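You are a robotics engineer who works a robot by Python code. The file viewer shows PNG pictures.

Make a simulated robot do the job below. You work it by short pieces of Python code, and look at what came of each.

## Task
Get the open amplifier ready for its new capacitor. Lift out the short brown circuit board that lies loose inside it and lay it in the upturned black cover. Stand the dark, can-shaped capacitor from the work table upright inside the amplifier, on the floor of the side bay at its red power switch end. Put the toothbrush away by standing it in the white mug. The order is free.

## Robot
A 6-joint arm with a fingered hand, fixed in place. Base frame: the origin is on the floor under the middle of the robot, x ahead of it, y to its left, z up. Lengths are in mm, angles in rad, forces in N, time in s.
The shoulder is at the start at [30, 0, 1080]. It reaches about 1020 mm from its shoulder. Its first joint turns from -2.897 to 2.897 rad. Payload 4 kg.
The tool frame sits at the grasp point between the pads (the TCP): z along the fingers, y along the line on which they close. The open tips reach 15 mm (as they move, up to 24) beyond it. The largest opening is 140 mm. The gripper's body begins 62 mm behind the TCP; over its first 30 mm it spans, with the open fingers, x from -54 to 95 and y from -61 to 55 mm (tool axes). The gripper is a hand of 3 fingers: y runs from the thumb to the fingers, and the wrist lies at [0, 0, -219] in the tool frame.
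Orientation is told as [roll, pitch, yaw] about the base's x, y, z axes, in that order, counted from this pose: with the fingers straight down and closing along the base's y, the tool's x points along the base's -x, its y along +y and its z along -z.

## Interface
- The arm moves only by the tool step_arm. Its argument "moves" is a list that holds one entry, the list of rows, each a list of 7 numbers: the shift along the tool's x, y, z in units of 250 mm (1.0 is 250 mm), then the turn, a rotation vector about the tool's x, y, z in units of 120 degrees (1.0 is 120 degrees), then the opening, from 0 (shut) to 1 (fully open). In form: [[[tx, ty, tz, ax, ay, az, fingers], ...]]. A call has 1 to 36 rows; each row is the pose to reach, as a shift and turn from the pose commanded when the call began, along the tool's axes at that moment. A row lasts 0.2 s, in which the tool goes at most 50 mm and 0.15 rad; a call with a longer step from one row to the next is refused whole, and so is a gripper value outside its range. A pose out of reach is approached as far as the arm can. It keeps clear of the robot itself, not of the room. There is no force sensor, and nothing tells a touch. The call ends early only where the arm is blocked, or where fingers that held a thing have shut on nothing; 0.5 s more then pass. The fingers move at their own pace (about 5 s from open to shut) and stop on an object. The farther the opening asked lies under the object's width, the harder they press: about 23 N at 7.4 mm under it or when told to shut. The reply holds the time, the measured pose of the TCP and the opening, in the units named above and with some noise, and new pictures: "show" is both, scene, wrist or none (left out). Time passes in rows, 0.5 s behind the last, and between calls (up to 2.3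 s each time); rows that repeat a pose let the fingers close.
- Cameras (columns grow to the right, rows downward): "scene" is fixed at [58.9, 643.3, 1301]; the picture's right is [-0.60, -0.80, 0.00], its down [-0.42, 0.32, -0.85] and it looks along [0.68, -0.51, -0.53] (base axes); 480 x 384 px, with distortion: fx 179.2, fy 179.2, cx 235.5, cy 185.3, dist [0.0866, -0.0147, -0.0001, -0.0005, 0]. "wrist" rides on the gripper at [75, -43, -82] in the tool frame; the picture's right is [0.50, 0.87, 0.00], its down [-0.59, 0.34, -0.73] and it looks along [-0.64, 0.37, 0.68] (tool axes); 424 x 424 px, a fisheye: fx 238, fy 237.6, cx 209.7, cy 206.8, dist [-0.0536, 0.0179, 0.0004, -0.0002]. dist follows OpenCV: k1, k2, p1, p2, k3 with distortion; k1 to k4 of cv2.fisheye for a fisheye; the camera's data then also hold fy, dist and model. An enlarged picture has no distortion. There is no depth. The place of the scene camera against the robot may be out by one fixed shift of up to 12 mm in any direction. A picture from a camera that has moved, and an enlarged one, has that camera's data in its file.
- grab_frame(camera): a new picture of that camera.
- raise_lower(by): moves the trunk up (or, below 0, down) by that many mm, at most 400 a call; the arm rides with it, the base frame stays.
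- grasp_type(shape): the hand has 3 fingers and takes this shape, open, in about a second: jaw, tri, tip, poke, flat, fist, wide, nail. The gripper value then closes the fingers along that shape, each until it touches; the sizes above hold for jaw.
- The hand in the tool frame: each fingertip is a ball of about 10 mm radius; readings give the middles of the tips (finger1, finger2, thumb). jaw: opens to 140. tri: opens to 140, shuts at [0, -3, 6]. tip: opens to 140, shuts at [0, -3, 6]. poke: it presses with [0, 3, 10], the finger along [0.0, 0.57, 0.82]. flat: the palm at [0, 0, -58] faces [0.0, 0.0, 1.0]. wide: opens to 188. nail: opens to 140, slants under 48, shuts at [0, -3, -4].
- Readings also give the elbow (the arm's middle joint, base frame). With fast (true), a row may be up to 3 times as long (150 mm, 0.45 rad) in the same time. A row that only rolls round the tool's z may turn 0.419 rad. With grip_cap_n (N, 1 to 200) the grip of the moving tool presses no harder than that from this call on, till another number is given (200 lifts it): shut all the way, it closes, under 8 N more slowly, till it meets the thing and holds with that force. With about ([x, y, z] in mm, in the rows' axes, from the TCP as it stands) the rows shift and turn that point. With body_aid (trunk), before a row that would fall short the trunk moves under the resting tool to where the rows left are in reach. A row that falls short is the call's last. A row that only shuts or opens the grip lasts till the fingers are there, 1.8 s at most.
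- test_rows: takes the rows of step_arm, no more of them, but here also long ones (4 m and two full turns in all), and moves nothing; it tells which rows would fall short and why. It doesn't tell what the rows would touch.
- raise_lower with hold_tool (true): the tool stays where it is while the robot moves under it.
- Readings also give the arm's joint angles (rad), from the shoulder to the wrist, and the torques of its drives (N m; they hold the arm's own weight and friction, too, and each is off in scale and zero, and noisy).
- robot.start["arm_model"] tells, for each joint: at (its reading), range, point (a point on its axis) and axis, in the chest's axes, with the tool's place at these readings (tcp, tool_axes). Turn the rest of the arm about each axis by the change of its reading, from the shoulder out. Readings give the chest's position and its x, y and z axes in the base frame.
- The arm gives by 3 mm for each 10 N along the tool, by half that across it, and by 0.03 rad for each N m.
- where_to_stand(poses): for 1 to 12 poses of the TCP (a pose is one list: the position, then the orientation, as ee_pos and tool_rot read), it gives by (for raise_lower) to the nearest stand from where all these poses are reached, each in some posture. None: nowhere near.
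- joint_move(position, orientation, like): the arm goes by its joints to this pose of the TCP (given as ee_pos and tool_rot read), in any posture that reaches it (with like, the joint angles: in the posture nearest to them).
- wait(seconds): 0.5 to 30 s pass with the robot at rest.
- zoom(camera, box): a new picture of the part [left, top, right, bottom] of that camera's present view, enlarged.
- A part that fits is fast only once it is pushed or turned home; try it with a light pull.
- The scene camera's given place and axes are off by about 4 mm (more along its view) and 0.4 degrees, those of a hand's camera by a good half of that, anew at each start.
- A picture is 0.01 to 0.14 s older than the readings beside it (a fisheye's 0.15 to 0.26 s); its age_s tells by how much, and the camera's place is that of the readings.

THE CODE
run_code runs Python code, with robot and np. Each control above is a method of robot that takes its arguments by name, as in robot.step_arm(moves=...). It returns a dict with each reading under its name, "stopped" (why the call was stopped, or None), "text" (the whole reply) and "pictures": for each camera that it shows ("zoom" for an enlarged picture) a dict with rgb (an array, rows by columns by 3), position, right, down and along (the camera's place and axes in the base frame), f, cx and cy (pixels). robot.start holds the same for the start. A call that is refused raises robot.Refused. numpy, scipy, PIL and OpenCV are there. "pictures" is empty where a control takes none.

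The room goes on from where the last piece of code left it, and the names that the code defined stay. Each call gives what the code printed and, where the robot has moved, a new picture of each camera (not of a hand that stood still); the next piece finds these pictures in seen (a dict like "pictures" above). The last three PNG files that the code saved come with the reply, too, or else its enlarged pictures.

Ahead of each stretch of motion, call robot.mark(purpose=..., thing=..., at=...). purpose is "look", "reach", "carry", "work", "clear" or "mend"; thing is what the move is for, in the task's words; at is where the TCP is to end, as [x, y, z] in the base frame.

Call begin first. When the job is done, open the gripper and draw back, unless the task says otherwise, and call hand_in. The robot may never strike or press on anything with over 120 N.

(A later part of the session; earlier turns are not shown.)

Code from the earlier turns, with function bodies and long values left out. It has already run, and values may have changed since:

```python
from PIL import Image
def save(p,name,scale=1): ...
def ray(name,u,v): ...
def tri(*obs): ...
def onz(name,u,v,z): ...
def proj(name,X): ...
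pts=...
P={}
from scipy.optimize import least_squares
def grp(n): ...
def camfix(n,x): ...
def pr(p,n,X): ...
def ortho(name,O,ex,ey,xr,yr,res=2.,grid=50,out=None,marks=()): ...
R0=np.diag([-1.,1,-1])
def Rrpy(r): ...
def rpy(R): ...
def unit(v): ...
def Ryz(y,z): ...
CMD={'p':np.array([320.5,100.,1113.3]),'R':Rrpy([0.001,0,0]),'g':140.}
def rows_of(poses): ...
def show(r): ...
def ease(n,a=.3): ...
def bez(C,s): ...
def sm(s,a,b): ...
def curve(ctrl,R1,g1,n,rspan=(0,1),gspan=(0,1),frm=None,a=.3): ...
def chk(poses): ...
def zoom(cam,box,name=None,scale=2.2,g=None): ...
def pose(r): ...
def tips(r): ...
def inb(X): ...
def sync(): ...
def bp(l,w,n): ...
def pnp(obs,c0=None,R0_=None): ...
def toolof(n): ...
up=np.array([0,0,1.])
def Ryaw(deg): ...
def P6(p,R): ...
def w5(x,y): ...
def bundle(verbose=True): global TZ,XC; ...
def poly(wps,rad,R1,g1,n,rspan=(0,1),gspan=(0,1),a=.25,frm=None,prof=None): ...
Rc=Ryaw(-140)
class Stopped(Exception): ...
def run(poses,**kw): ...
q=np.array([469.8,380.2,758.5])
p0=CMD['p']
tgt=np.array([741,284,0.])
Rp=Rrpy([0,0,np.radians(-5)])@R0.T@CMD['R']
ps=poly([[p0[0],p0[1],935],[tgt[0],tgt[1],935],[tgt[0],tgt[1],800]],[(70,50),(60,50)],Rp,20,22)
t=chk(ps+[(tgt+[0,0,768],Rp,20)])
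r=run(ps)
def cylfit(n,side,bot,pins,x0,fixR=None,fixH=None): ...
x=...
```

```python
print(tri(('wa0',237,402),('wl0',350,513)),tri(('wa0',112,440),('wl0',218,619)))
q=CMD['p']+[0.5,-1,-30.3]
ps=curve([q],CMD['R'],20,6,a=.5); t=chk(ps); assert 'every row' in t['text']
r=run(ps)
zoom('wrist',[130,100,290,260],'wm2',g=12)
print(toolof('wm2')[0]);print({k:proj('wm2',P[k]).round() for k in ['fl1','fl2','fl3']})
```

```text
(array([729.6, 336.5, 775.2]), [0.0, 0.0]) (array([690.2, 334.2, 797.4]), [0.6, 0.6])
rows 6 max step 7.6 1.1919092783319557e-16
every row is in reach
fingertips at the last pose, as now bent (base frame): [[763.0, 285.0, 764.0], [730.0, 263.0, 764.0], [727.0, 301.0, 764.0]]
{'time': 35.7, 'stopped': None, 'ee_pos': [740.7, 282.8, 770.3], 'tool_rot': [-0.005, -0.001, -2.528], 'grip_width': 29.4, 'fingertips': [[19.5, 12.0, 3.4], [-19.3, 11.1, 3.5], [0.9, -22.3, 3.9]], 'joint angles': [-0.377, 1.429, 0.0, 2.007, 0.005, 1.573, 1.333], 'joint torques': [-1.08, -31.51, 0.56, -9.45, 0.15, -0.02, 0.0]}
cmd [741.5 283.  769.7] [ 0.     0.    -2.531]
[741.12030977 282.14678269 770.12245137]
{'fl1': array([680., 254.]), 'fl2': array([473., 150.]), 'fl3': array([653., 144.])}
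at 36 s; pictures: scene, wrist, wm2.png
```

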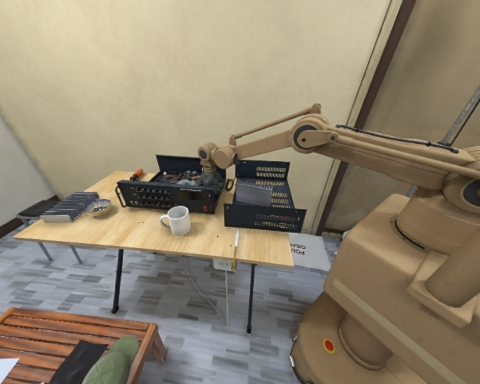

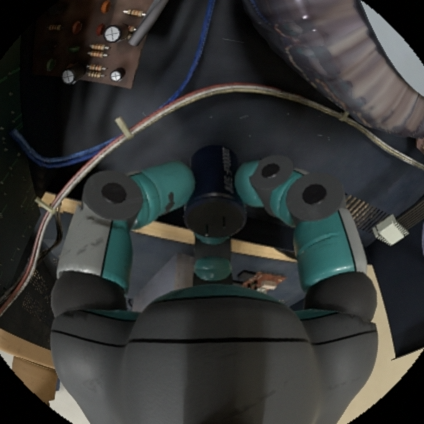

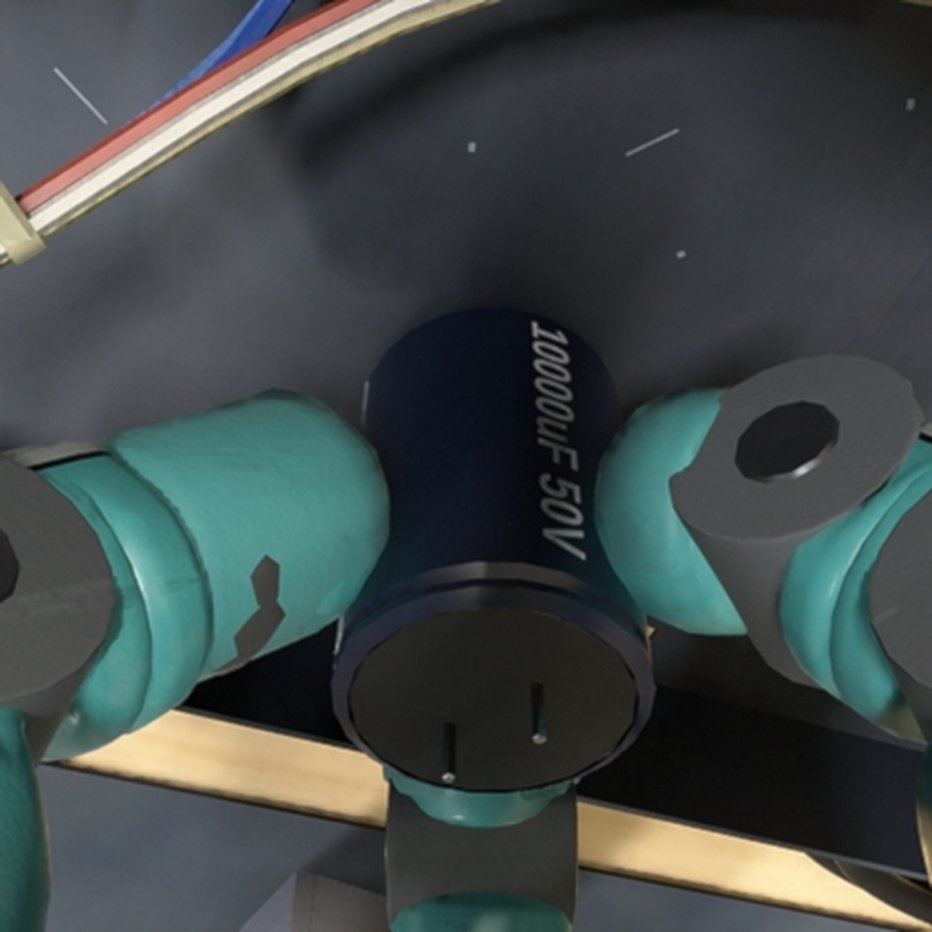

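```python
robot.mark(purpose='clear',thing='capacitor',at=[741.,283.,825.])
q=CMD['p']; R=CMD['R']
r=run([(q,R,44)]+[(q+[0,0,h],R,44) for h in (6,18,36,52)])
zoom('wrist',[130,60,290,220],'wn2',g=13)
zoom('scene',[215,222,260,278],'sn1')
zoom('scene',[180,150,250,206],'sn0')
```

```text
{'time': 38.0, 'stopped': None, 'ee_pos': [740.7, 280.8, 820.6], 'tool_rot': [-0.005, -0.001, -2.528], 'grip_width': 43.4, 'fingertips': [[28.3, 15.8, 6.0], [-28.3, 15.8, 4.6], [-0.7, -33.0, 6.1]], 'joint angles': [-0.375, 1.328, 0.0, 1.96, 0.005, 1.573, 1.333], 'joint torques': [-0.52, -30.78, 0.63, -10.27, 0.05, 0.14, -0.02]}
cmd [741.5 283.  821.7] [ 0.     0.    -2.531]
at 38 s; pictures: scene, wrist, wn2.png, sn1.png, sn0.png
```

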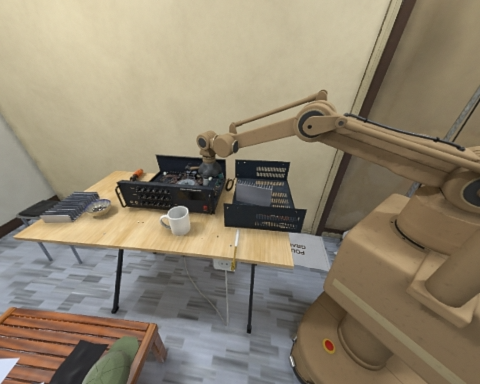

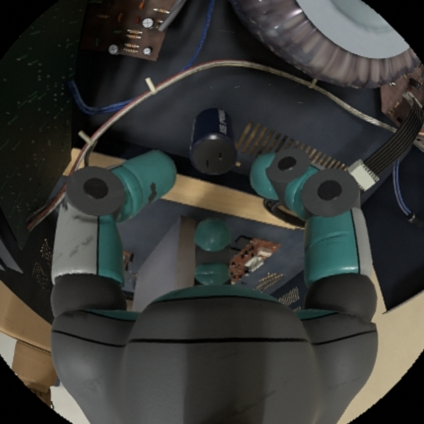

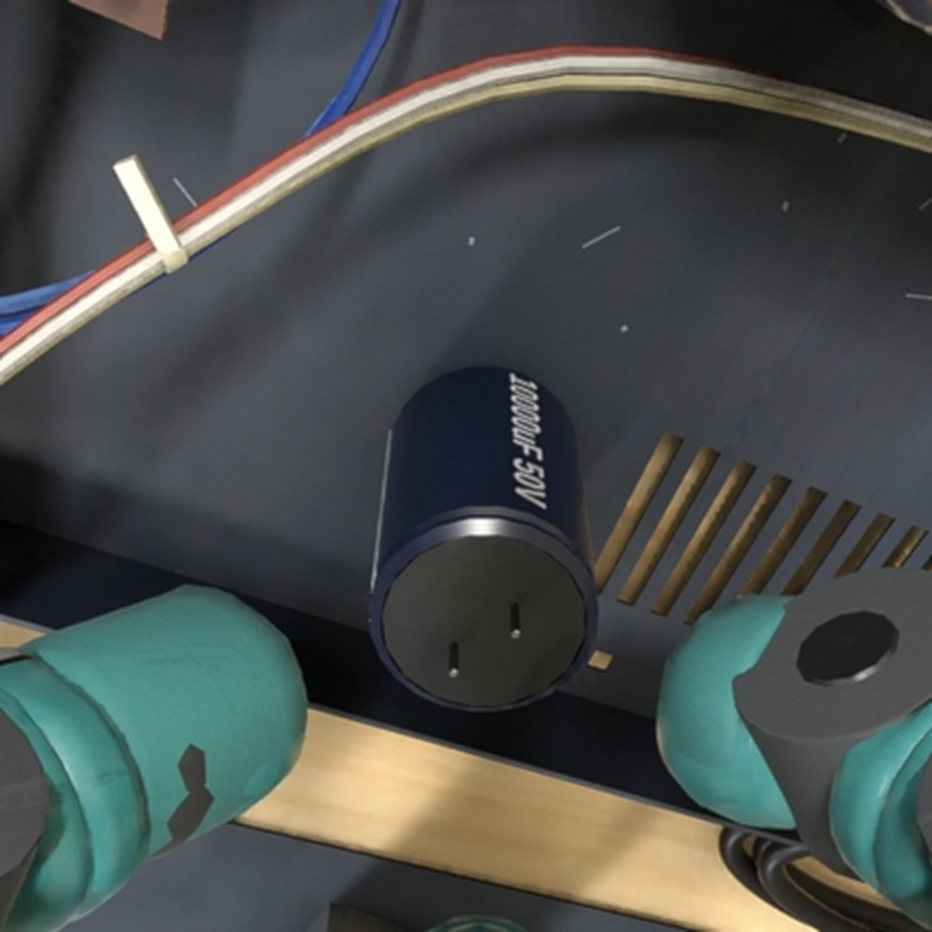

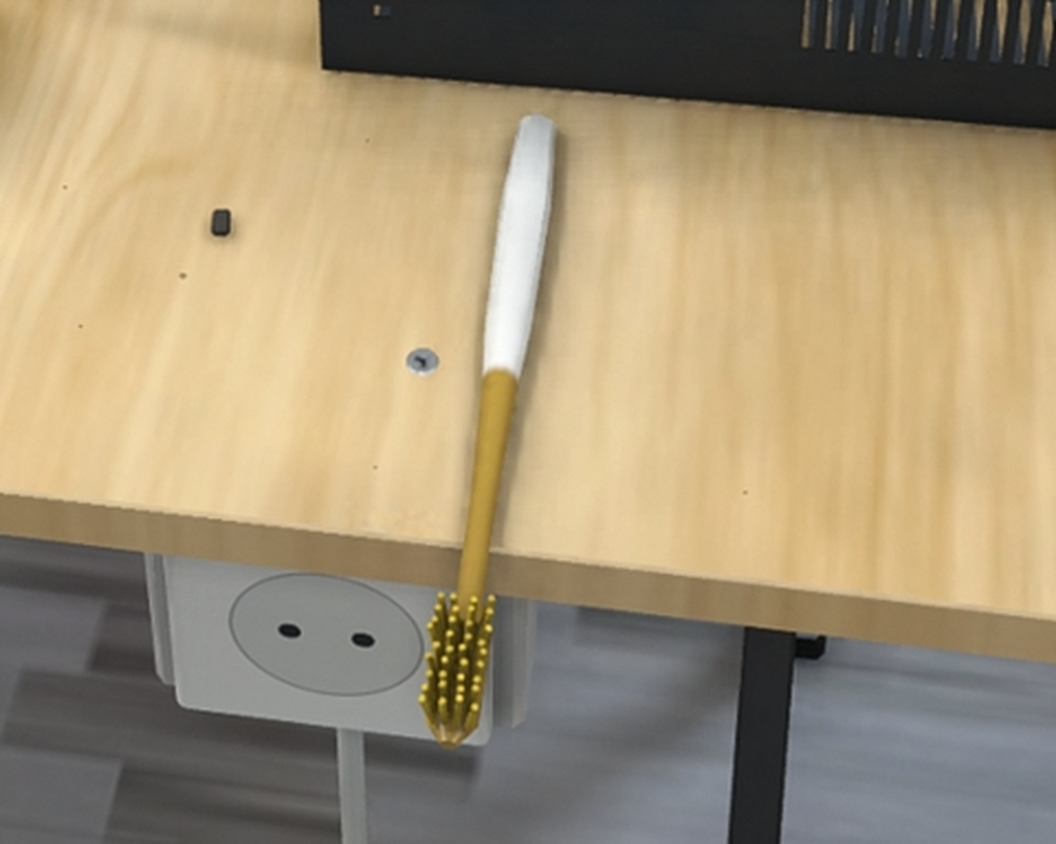

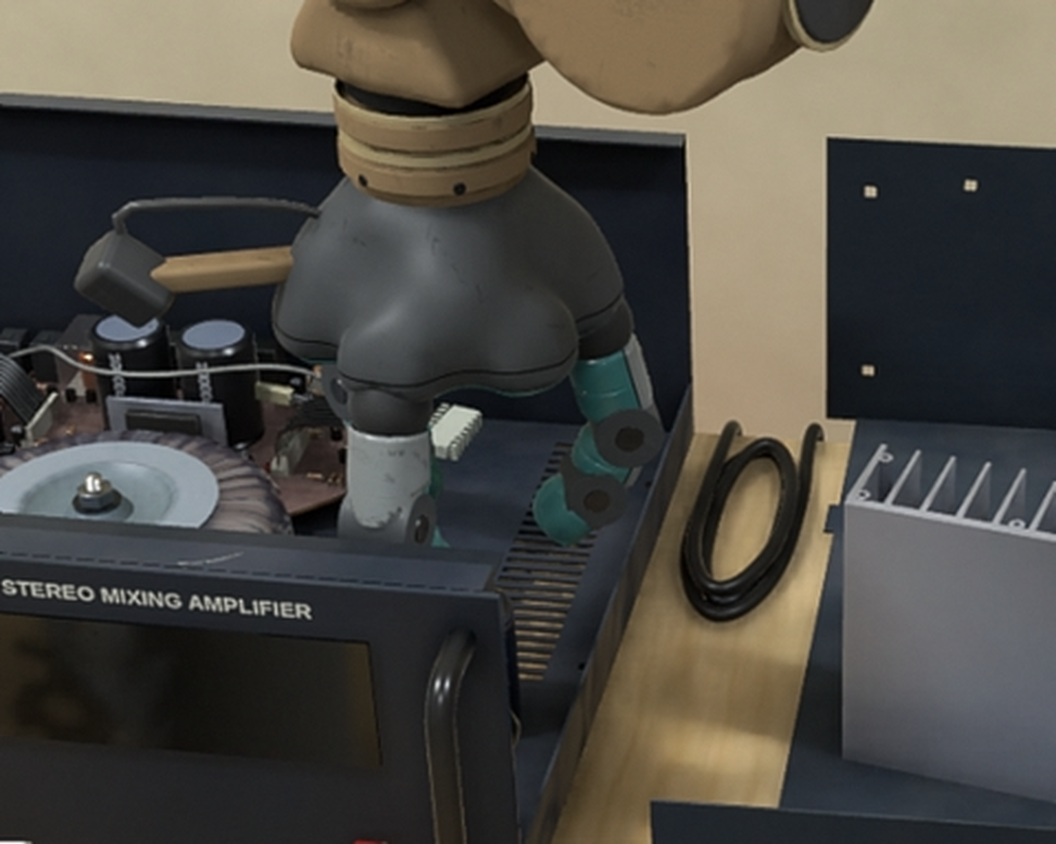

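```python
E=P['tb_end'].copy(); Tt=P['tb_tip']; ta=unit([*(Tt-E)[:2],0]); tn=np.array([ta[1],-ta[0],0]); E[2]=726
print(E,ta,np.degrees(np.arctan2(ta[1],ta[0])))
ims=[ortho(n,E,ta,-tn,(-10,200),(-25,25),5,10) for n in ('sn1','w3','wi0')]
E0=E.copy(); E0[2]=720.5; ims.append(ortho('w3',E0,ta,-tn,(-10,200),(-25,25),5,10))
Image.fromarray(np.vstack([np.array(i) for i in ims])).save('o1.png')
ims=[ortho(n,[0,0,814],[1,0,0],[0,1,0],(580,700),(435,555),4.5,10) for n in ('s3','w4')]
Image.fromarray(np.hstack([np.array(i) for i in ims])).save('o2.png')
p0=CMD['p']
robot.mark(purpose='clear',thing='capacitor',at=[715.,292.,920.])
r=run(curve([p0+[0,0,75],[715,292,920]],Ryaw(-140),44,6,rspan=(.4,1)))
robot.mark(purpose='reach',thing='toothbrush',at=[float(x) for x in (E+128*ta+5*tn+[0,0,4]).round(0)])
r=robot.grasp_type(shape='nail'); show(r); print(r['text']); CMD['g']=140.
```

```text
[487.1 305.4 726. ] [-0.717264    0.69680152  0.        ] 135.8290509020896
{'time': 39.6, 'stopped': None, 'ee_pos': [712.8, 292.1, 917.3], 'tool_rot': [-0.006, 0.002, -2.443], 'grip_width': 43.4, 'fingertips': [[28.3, 15.8, 6.0], [-28.3, 15.8, 4.6], [-0.7, -33.0, 6.1]], 'joint angles': [-0.403, 1.103, 0.0, 1.897, 0.005, 1.573, 1.274], 'joint torques': [-0.69, -29.51, 0.67, -10.48, 0.16, 0.18, 0.05]}
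cmd [715. 292. 920.] [ 0.     0.    -2.443]
{'time': 40.5, 'stopped': None, 'ee_pos': [712.9, 292.6, 917.5], 'tool_rot': [-0.006, 0.002, -2.443], 'grip_width': 139.2, 'fingertips': [[67.4, 38.9, 6.6], [-66.6, 38.5, 7.9], [-0.2, -78.7, 6.0]], 'joint angles': [-0.403, 1.105, 0.0, 1.894, 0.005, 1.573, 1.276], 'joint torques': [-0.68, -29.86, 0.6, -10.26, 0.07, 0.1, 0.01]}
time: 40.5
ee_pos: [712.9, 292.6, 917.5]
tool_rot: [-0.006, 0.002, -2.443]
grip_width: 139.2
shape: nail
fingertips: [[67.4, 38.9, 6.6], [-66.6, 38.5, 7.9], [-0.2, -78.7, 6.0]]
joint angles: [-0.403, 1.105, 0.0, 1.894, 0.005, 1.573, 1.276]
joint torques: [-0.68, -29.86, 0.6, -10.26, 0.07, 0.1, 0.01]
elbow: [329.1, 128.1, 1239.3]
trunk travel left (down, up): [-80.0, 510.0]
chest position: [0.5, 0.4, 1079.6]
chest axes: [[1.0, 0.0, -0.0003], [0.0, 1.0, -0.0002], [0.0003, 0.0002, 1.0]]
at 40 s; pictures: scene, wrist, o1.png, o2.png
```

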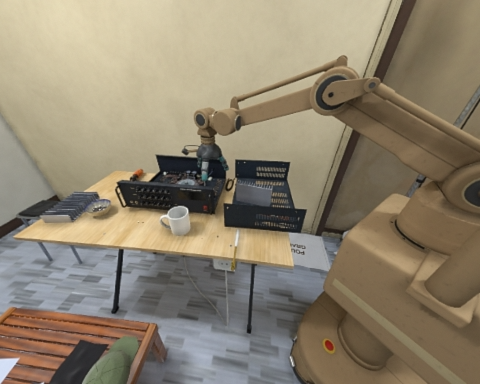

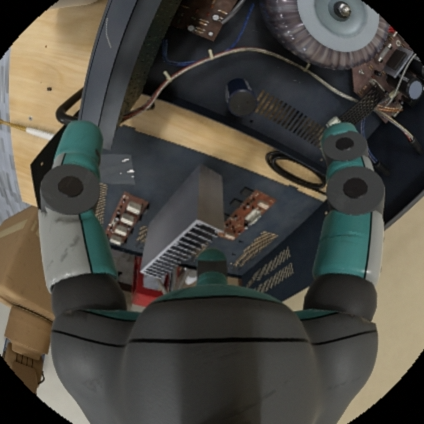

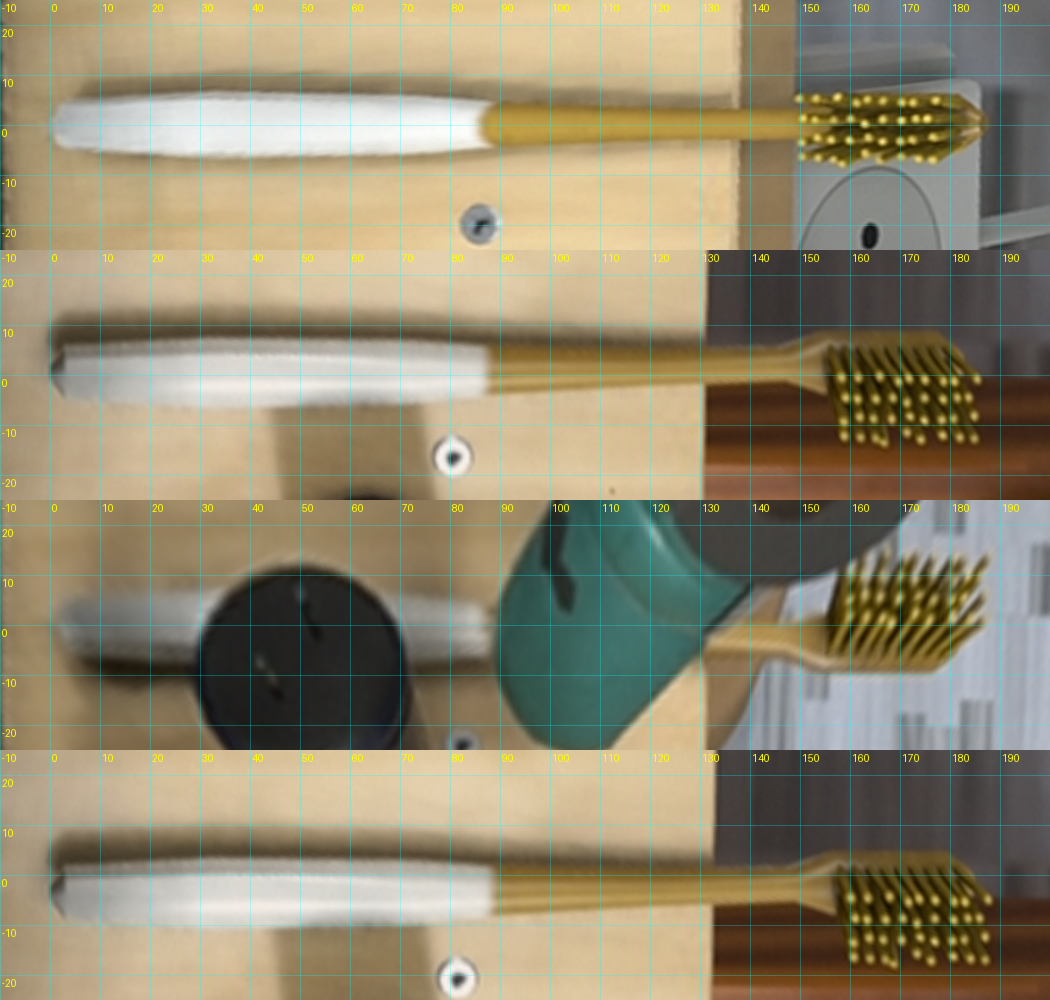

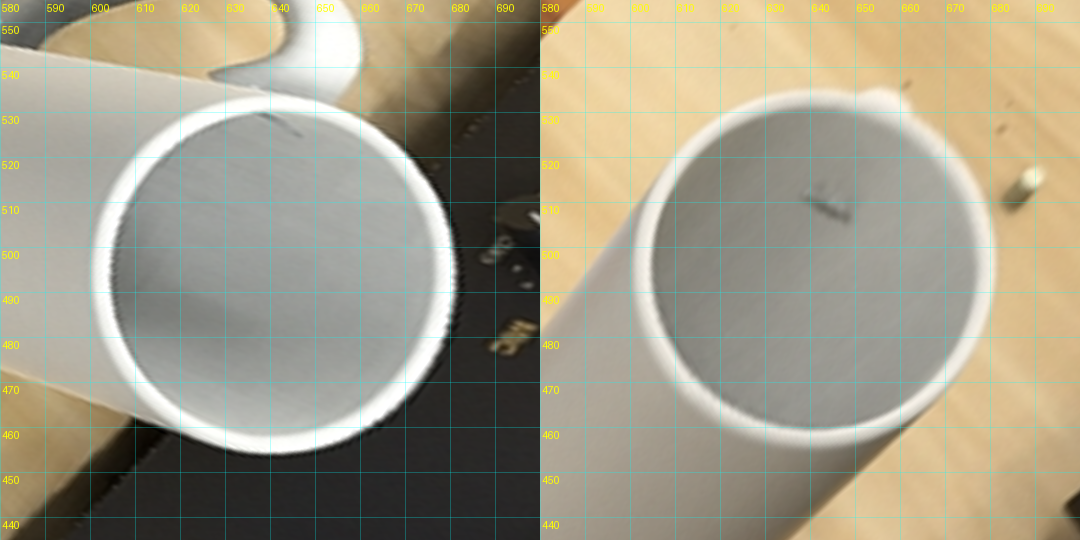

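```python
zoom('wrist',[150,50,350,270],'wo0',g=14)
sync()
Rt_=Ryz(tn,-up); print(rpy(Rt_),Rt_[:,0])
def tp(s,y,z): return np.array([*(E+s*ta+y*tn)[:2],z])
q=tp(118,4.5,770)
ps=poly([[q[0]+15,q[1]-5,925],q],[(95,100)],Rt_,32,20,rspan=(0,.85),gspan=(0,.9))
t=chk(ps); assert 'every row' in t['text']
print([p.round().tolist() for p,_,_ in ps])
r=run(ps); print(r['text'])
zoom('wrist',[100,30,320,280],'wp0',g=15)
zoom('scene',[205,205,275,280],'sp0')
print(toolof('wp0')[0])
```

```text
offset [-2.2  0.1 -2.7]
[ 0.         0.        -0.7709285] [-0.717264    0.69680152  0.        ]
rows 20 max step 26.2 0.14975469975548664
every row is in reach
fingertips at the last pose, as now bent (base frame): [[385.0, 466.0, 765.0], [482.0, 371.0, 765.0], [352.0, 335.0, 766.0]]
[[709.0, 293.0, 917.0], [698.0, 297.0, 918.0], [680.0, 303.0, 918.0], [658.0, 310.0, 919.0], [633.0, 318.0, 919.0], [608.0, 326.0, 920.0], [583.0, 334.0, 921.0], [558.0, 342.0, 921.0], [533.0, 350.0, 922.0], [509.0, 358.0, 923.0], [484.0, 366.0, 921.0], [460.0, 373.0, 913.0], [439.0, 380.0, 898.0], [425.0, 385.0, 877.0], [416.0, 388.0, 853.0], [411.0, 389.0, 828.0], [409.0, 390.0, 804.0], [407.0, 390.0, 786.0], [406.0, 391.0, 774.0], [406.0, 391.0, 770.0]]
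{'time': 45.0, 'stopped': None, 'ee_pos': [406.8, 389.7, 772.2], 'tool_rot': [-0.005, 0.0, -0.772], 'grip_width': 32.6, 'fingertips': [[22.6, 13.2, -5.1], [-22.3, 13.5, -5.4], [-0.5, -25.8, -5.0]], 'joint angles': [-0.805, 0.946, 0.0, 2.686, 0.002, 1.574, 0.003], 'joint torques': [-0.8, -23.41, 0.69, -5.66, 0.02, 0.2, 0.01]}
cmd [405.6 390.9 770. ] [ 0.     0.    -0.771]
time: 45.0
ee_pos: [406.8, 389.7, 772.2]
tool_rot: [-0.005, 0.0, -0.772]
grip_width: 32.6
shape: nail
fingertips: [[22.6, 13.2, -5.1], [-22.3, 13.5, -5.4], [-0.5, -25.8, -5.0]]
joint angles: [-0.805, 0.946, 0.0, 2.686, 0.002, 1.574, 0.003]
joint torques: [-0.8, -23.41, 0.69, -5.66, 0.02, 0.2, 0.01]
elbow: [234.7, 210.6, 1290.7]
joints allow a turn about the tool's z of: [2.967, -2.967]
trunk travel left (down, up): [-80.0, 510.0]
chest position: [0.3, 0.5, 1079.6]
chest axes: [[1.0, 0.0, -0.0002], [0.0, 1.0, -0.0003], [0.0002, 0.0003, 1.0]]
[406.45241568 390.42912261 772.84671021]
at 45 s; pictures: scene, wrist, wo0.png, wp0.png, sp0.png
```

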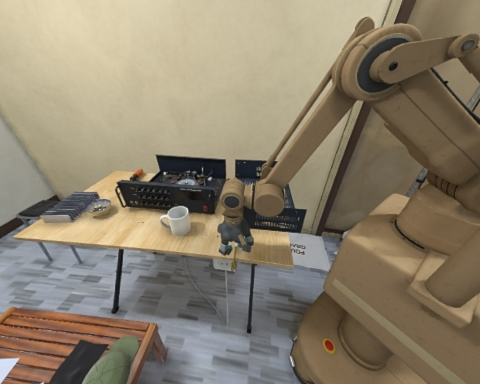

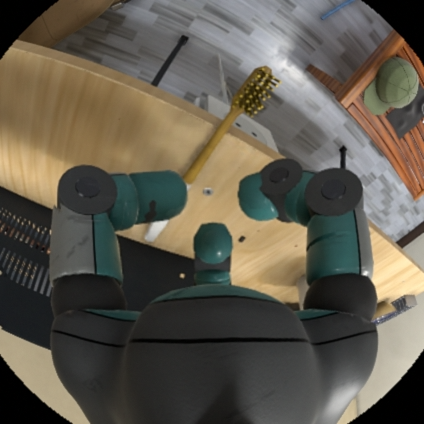

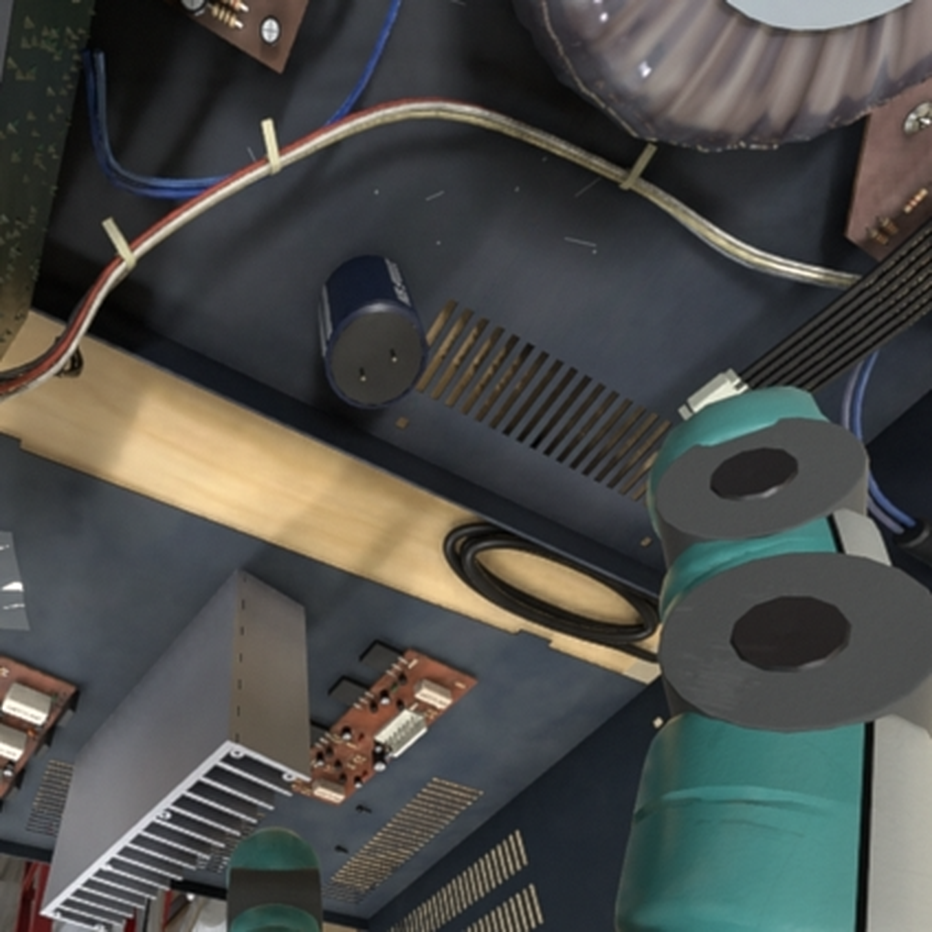

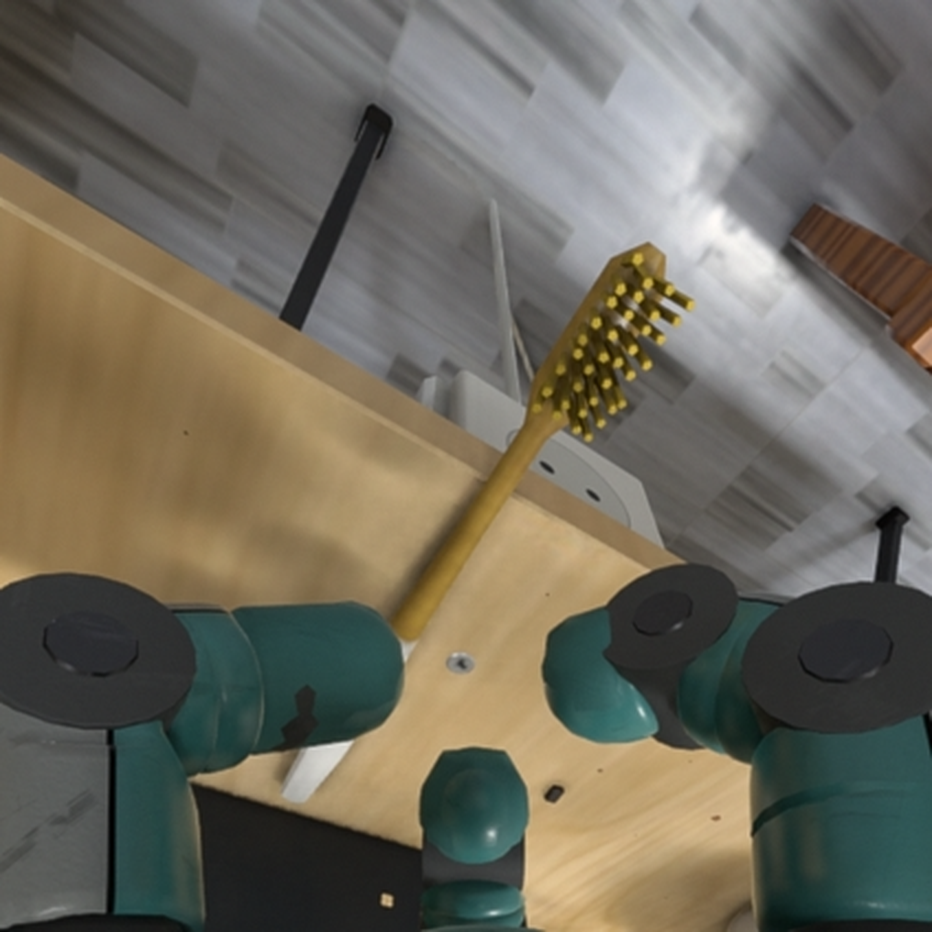

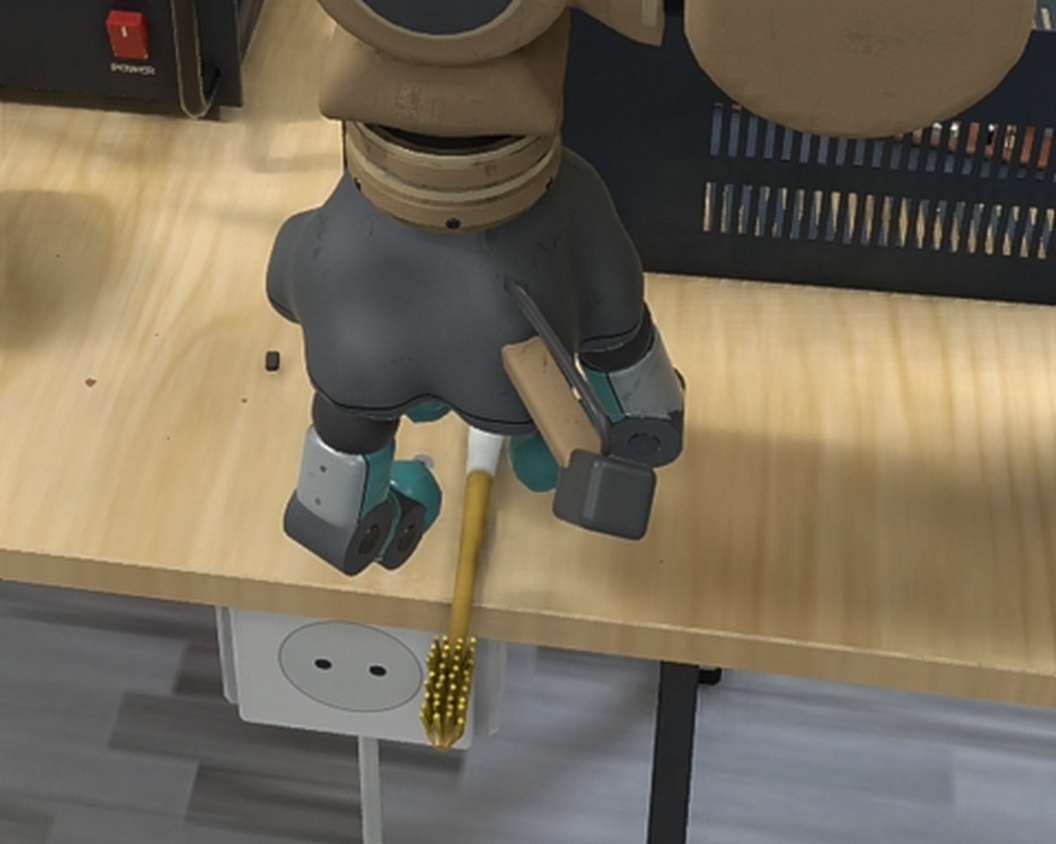

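```python
pts['washer'].append(('wp0',460,662)); pts['speck2'].append(('wp0',186,433)); pts['speck3'].append(('wp0',547,594)); pts['speck'].append(('wp0',715,818)); pts['chip'].append(('wp0',555,794))
pts['tb_tip']=[('sn1',447,745),('w3',838,312),('wp0',651,242)]
bundle(['washer','speck2','speck3','tb_tip','tb_end','tb_join','mugrim'])
E1=E.copy(); E1[2]=724.5
ims=[ortho(n,E1,ta,-tn,(70,200),(-15,15),8,5) for n in ('sn1','w3','wi0','wp0')]
Image.fromarray(np.vstack([np.array(i) for i in ims])).save('o1.png')
def intb(X): return ((np.array(X)-[*E[:2],0])@np.array([ta,tn,up]).T).round(1)
print(intb(tips(r)),intb(r['ee_pos']),intb(toolof('wp0')[0]))
zoom('wrist',[150,150,280,280],'wp1',g=15)
print([proj('wp1',t).round() for t in tips(r)])
```

```text
washer [443.  376.9 720.5] [('s2', 0.8), ('w3', 1.4), ('wi2', 0.5), ('wp0', 1.1)]
speck2 [365.2 337.6 720.2] [('s2', 1.5), ('w3', 0.9), ('wp0', 0.4)]
speck3 [424.8 404.4 720.3] [('s2', 1.6), ('w3', 0.3), ('wi2', 0.7), ('wk2', 0.9), ('wp0', 1.9)]
tb_end [487.1 305.4 724.7] [('s2', 1.1), ('w3', 3.6), ('wi2', 1.4)]
tb_join [424.  365.9 726.4] [('s2', 1.6), ('w3', 1.4)]
tb_tip [354.1 434.  723.5] [('sn1', 1.9), ('w3', 2.7), ('wp0', 4.0)]
mugrim [639.8 494.4 813.8] [('s3', 0.1), ('w4', 0.1)]
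cam [ 2.7344  2.9021 -3.5071 -0.01    0.0051 -0.0017 -1.0602 -1.9218 -1.5078 -0.0031 -0.0033 -0.0036] table 720.0 +- 1.3
[[-0.2, -0.1, -0.4], [0.8, -0.2, 0.8], [0.0, 0.0, 0.0], [-0.2, -0.1, -0.0], [-0.0, 0.0, -0.0], [-0.0, 0.0, -0.0], [0.3, -0.3, -0.0], [-0.7, 0.2, -0.2], [0.0, 0.0, 0.0], [0.8, 0.6, 0.5], [-0.8, -1.1, -0.4], [-0.1, 0.6, -0.3], [0.0, -0.0, 0.0], [-0.0, -0.0, -0.0], [-0.0, -0.0, 0.0], [-0.2, -0.1, 0.1]]
[[138.9  17.8 777.2]
 [ 94.   18.  777.5]
 [115.9 -21.3 777.3]] [116.3   4.5 772.2] [117.1   4.8 772.8]
[array([781., 332.]), array([450., 657.]), array([118., 335.])]
at 45 s; pictures: o1.png, wp1.png
```

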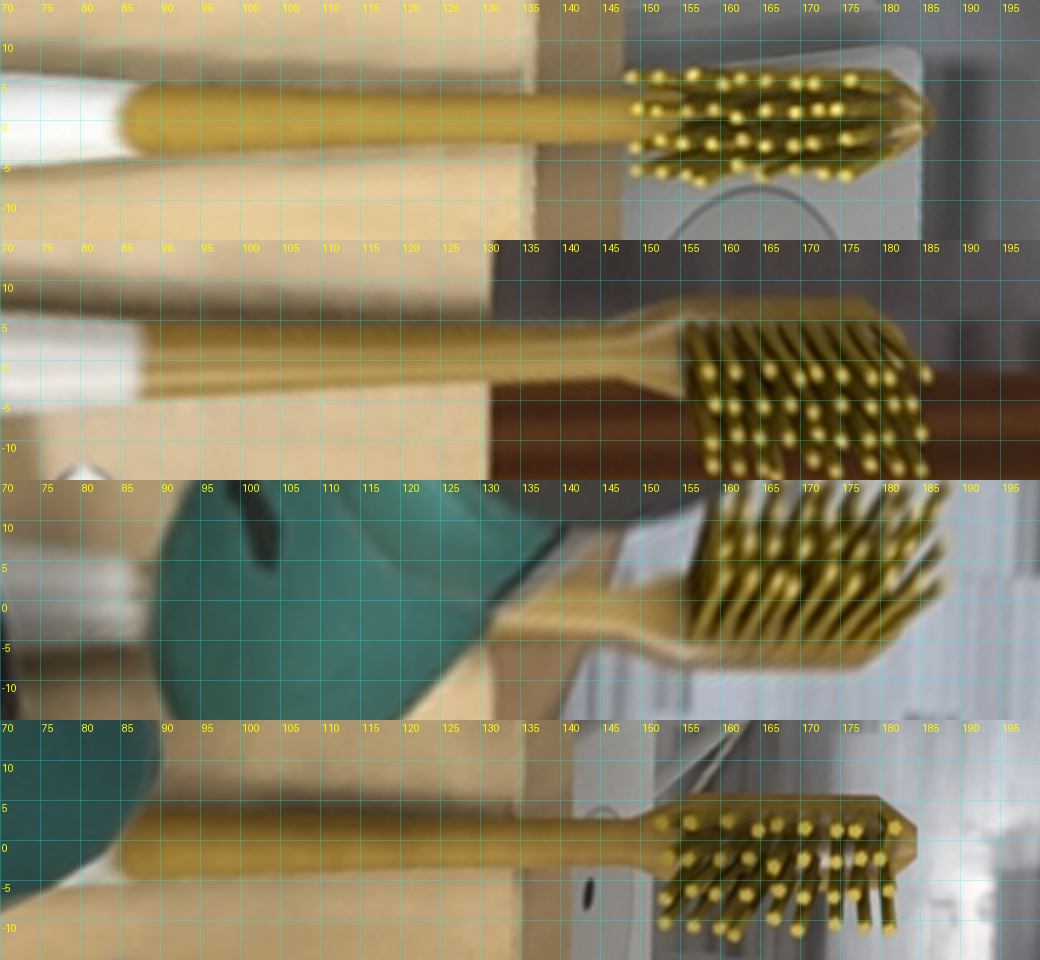

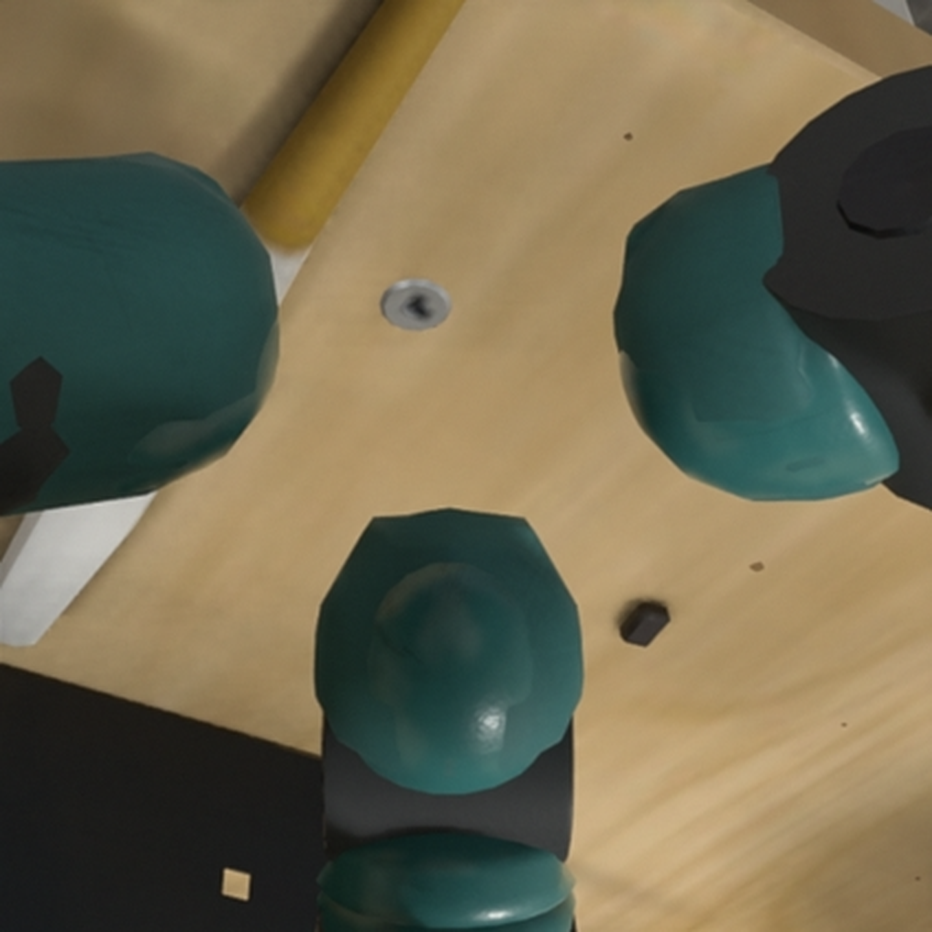

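```python
CMD['p']=CMD['p']+[.6,-.5,2.0]
q=tp(120,4.8,725)
r=run(curve([tp(120,4.8,745),q],Rt_,30,6,a=.5),grip_cap_n=5); print(intb(tips(r)),intb(r['ee_pos']))
zoom('wrist',[130,90,320,280],'wq0',g=16)
zoom('scene',[215,225,260,275],'sq0')
print(intb(toolof('wq0')[0]))
```

```text
{'time': 46.5, 'stopped': None, 'ee_pos': [403.7, 391.7, 727.2], 'tool_rot': [-0.006, 0.002, -0.769], 'grip_width': 31.5, 'fingertips': [[22.6, 13.2, -5.1], [-22.3, 13.5, -5.4], [0.7, -24.4, -4.8]], 'joint angles': [-0.81, 1.065, 0.0, 2.759, 0.002, 1.578, 0.01], 'joint torques': [0.32, -21.68, 0.68, -4.91, -0.27, -0.18, -0.04]}
cmd [404.4 392.5 725. ] [ 0.     0.    -0.771]
[[142.6  17.  732.3]
 [ 97.7  17.4 732.5]
 [120.6 -20.6 732.1]] [120.    3.8 727.2]
[121.1   6.  725.4]
at 46 s; pictures: scene, wrist, wq0.png, sq0.png
```

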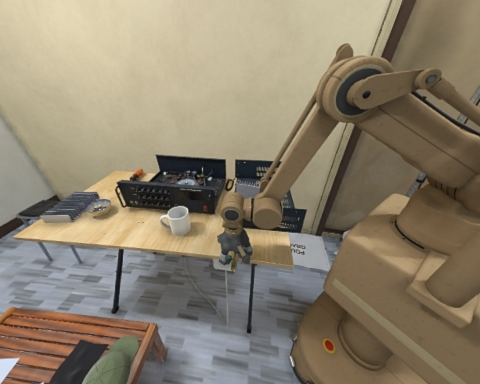

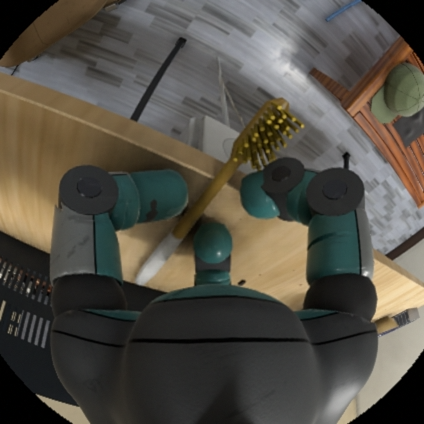

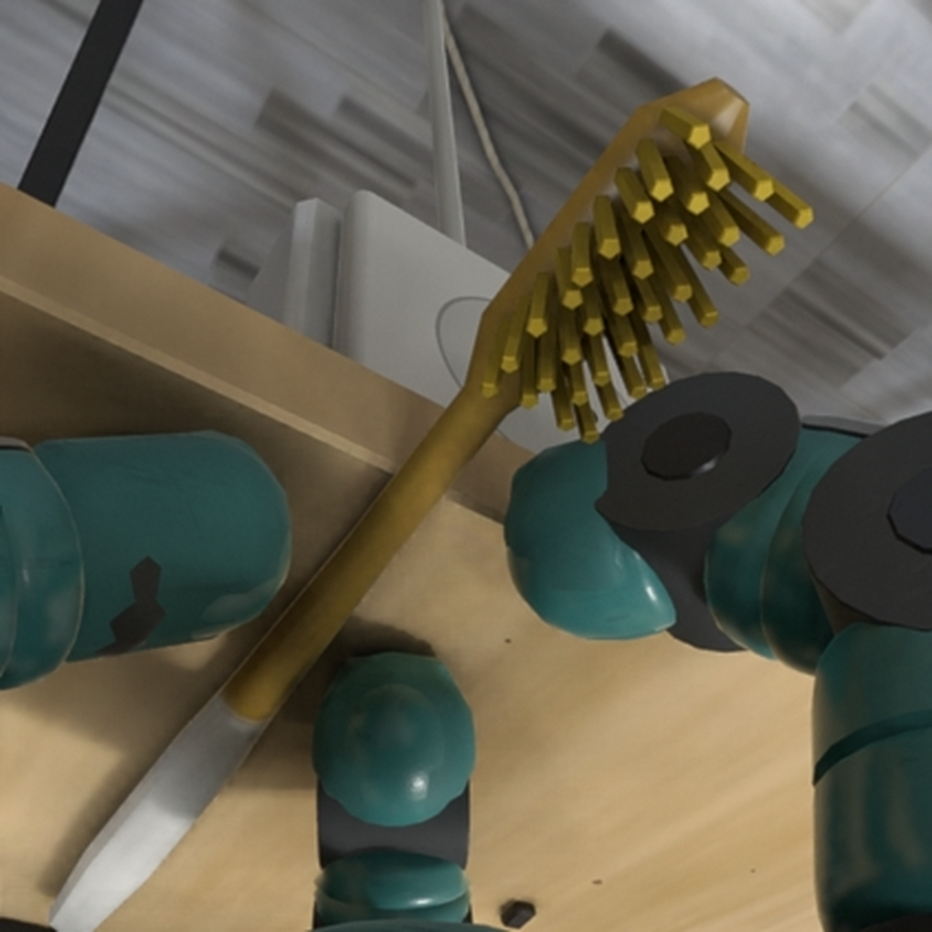

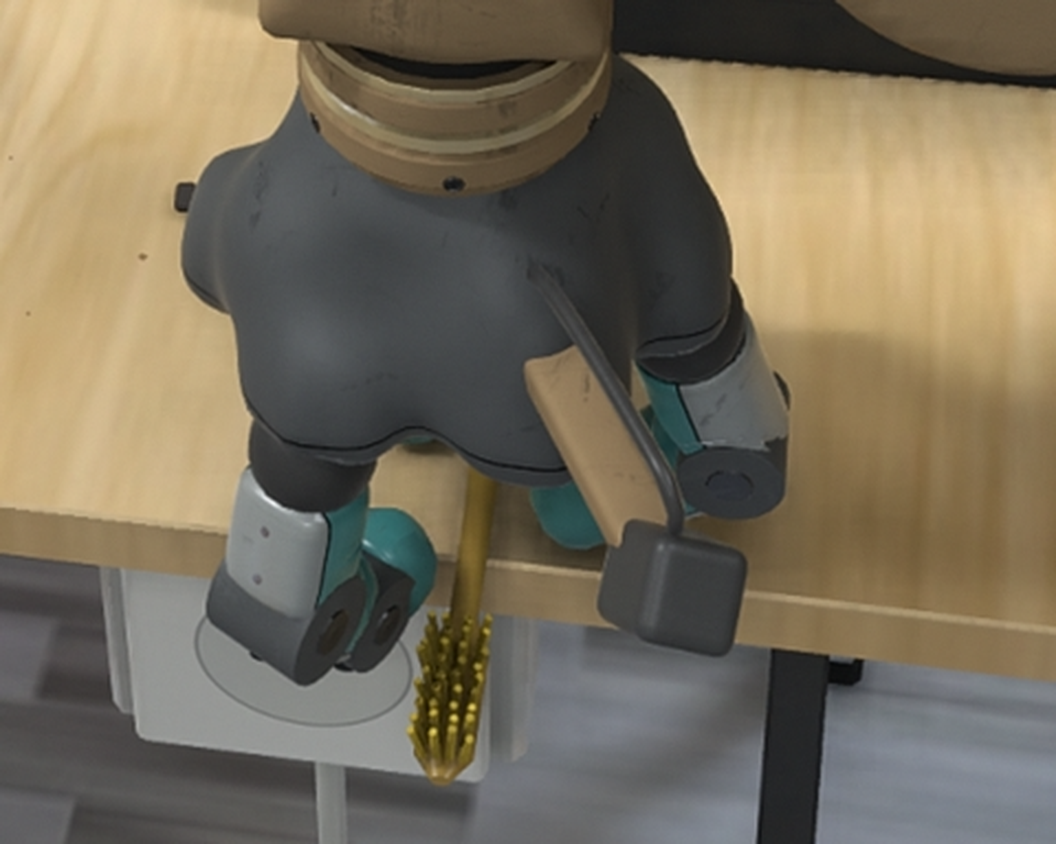

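```python
r=run([(CMD['p'],Rt_,0)],grip_cap_n=5); print(intb(tips(r)),intb(r['ee_pos']))
zoom('wrist',[130,90,320,280],'wr0',g=17)
zoom('scene',[215,225,260,275],'sr0')
```

```text
{'time': 48.2, 'stopped': None, 'ee_pos': [404.7, 394.2, 726.9], 'tool_rot': [0.001, 0.002, -0.771], 'grip_width': 8.6, 'fingertips': [[11.0, 5.7, -2.9], [-12.8, 5.9, -4.1], [0.2, -15.2, -5.5]], 'joint angles': [-0.81, 1.061, 0.0, 2.759, 0.002, 1.569, 0.01], 'joint torques': [-0.19, -21.34, 0.69, -3.31, 0.0, 0.46, -0.05]}
cmd [404.4 392.5 725. ] [ 0.     0.    -0.771]
[[132.   12.  729.8]
 [108.2  12.2 731. ]
 [121.2  -8.9 732.4]] [121.    6.3 726.9]
at 48 s; pictures: scene, wrist, wr0.png, sr0.png
```

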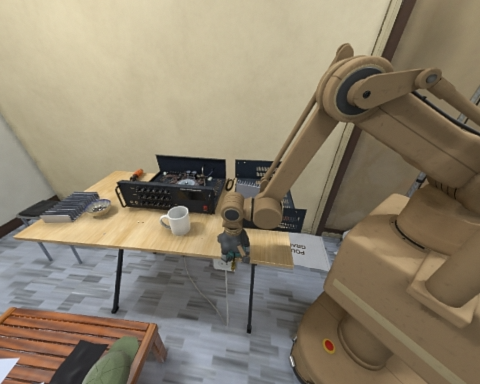

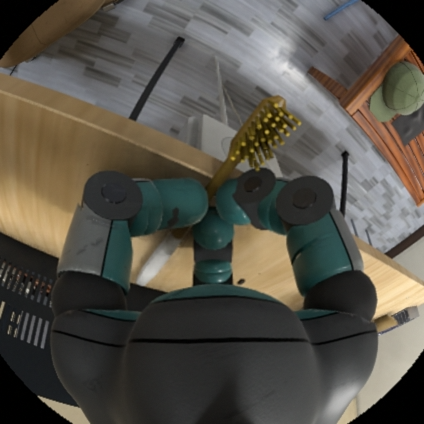

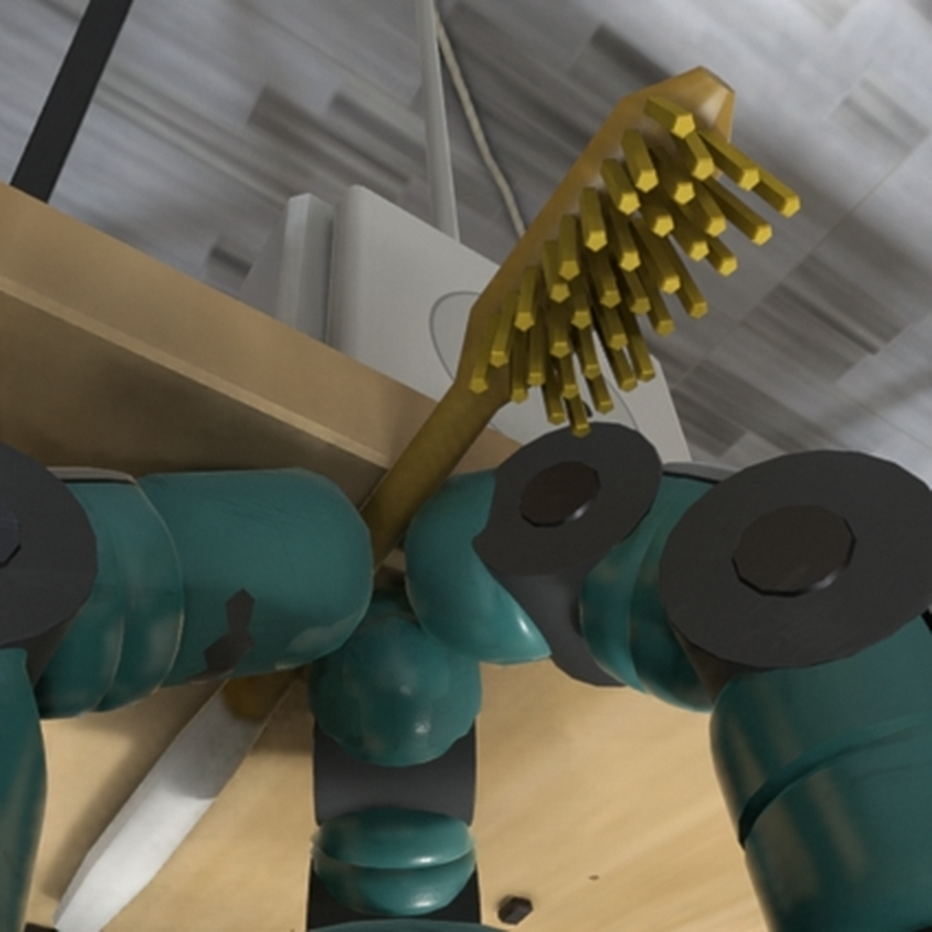

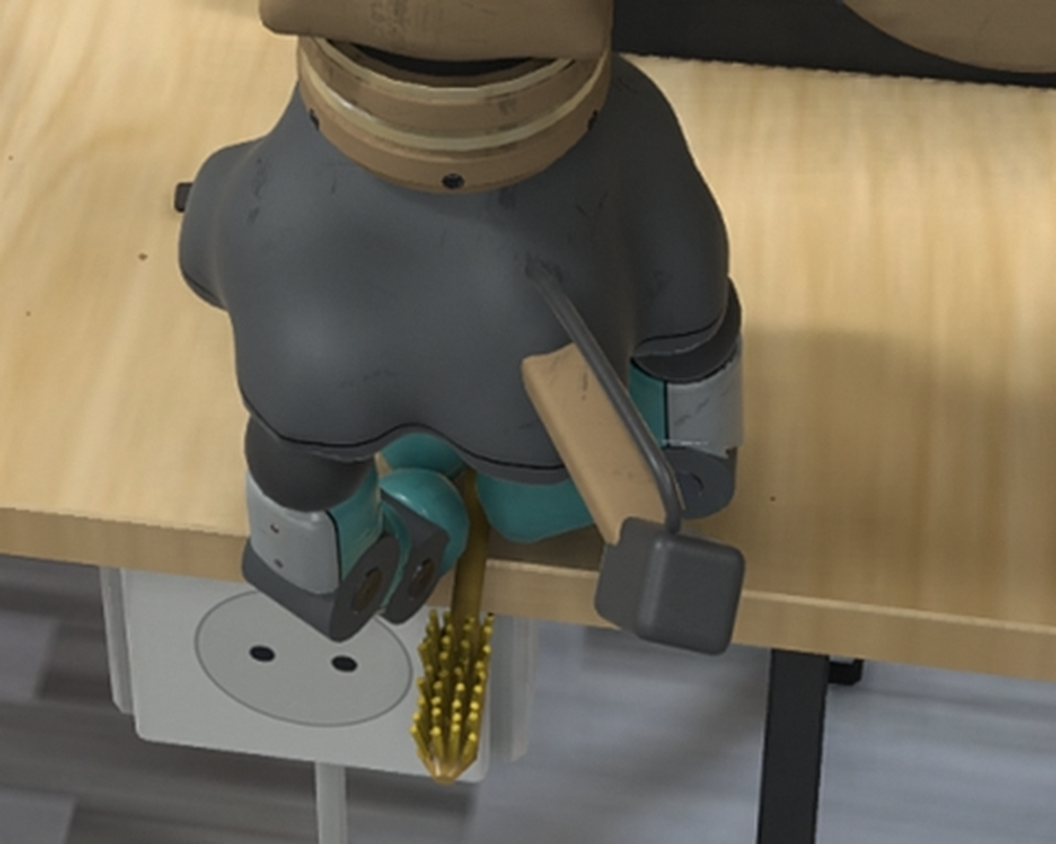

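```python
robot.mark(purpose='carry',thing='toothbrush',at=[652.,520.,850.])
q=CMD['p']
r=run([(q+[0,0,h],Rt_,0) for h in (6,14,22)]); print(intb(tips(r)),intb(r['ee_pos']))
zoom('wrist',[120,80,320,300],'ws0',g=18)
zoom('scene',[215,225,260,275],'ss0')
```

```text
{'time': 49.2, 'stopped': None, 'ee_pos': [402.9, 394.9, 748.7], 'tool_rot': [-0.001, 0.002, -0.771], 'grip_width': 8.1, 'fingertips': [[9.4, 5.9, -4.5], [-11.1, 6.1, -3.7], [0.2, -14.2, -4.2]], 'joint angles': [-0.812, 1.007, 0.0, 2.728, 0.002, 1.571, 0.012], 'joint torques': [-0.75, -23.34, 0.68, -4.89, 0.03, 0.11, 0.0]}
cmd [404.4 392.5 747. ] [ 0.     0.    -0.771]
[[132.1  11.4 753.2]
 [111.6  11.6 752.4]
 [122.9  -8.7 752.9]] [122.8   5.5 748.7]
at 49 s; pictures: scene, wrist, ws0.png, ss0.png
```

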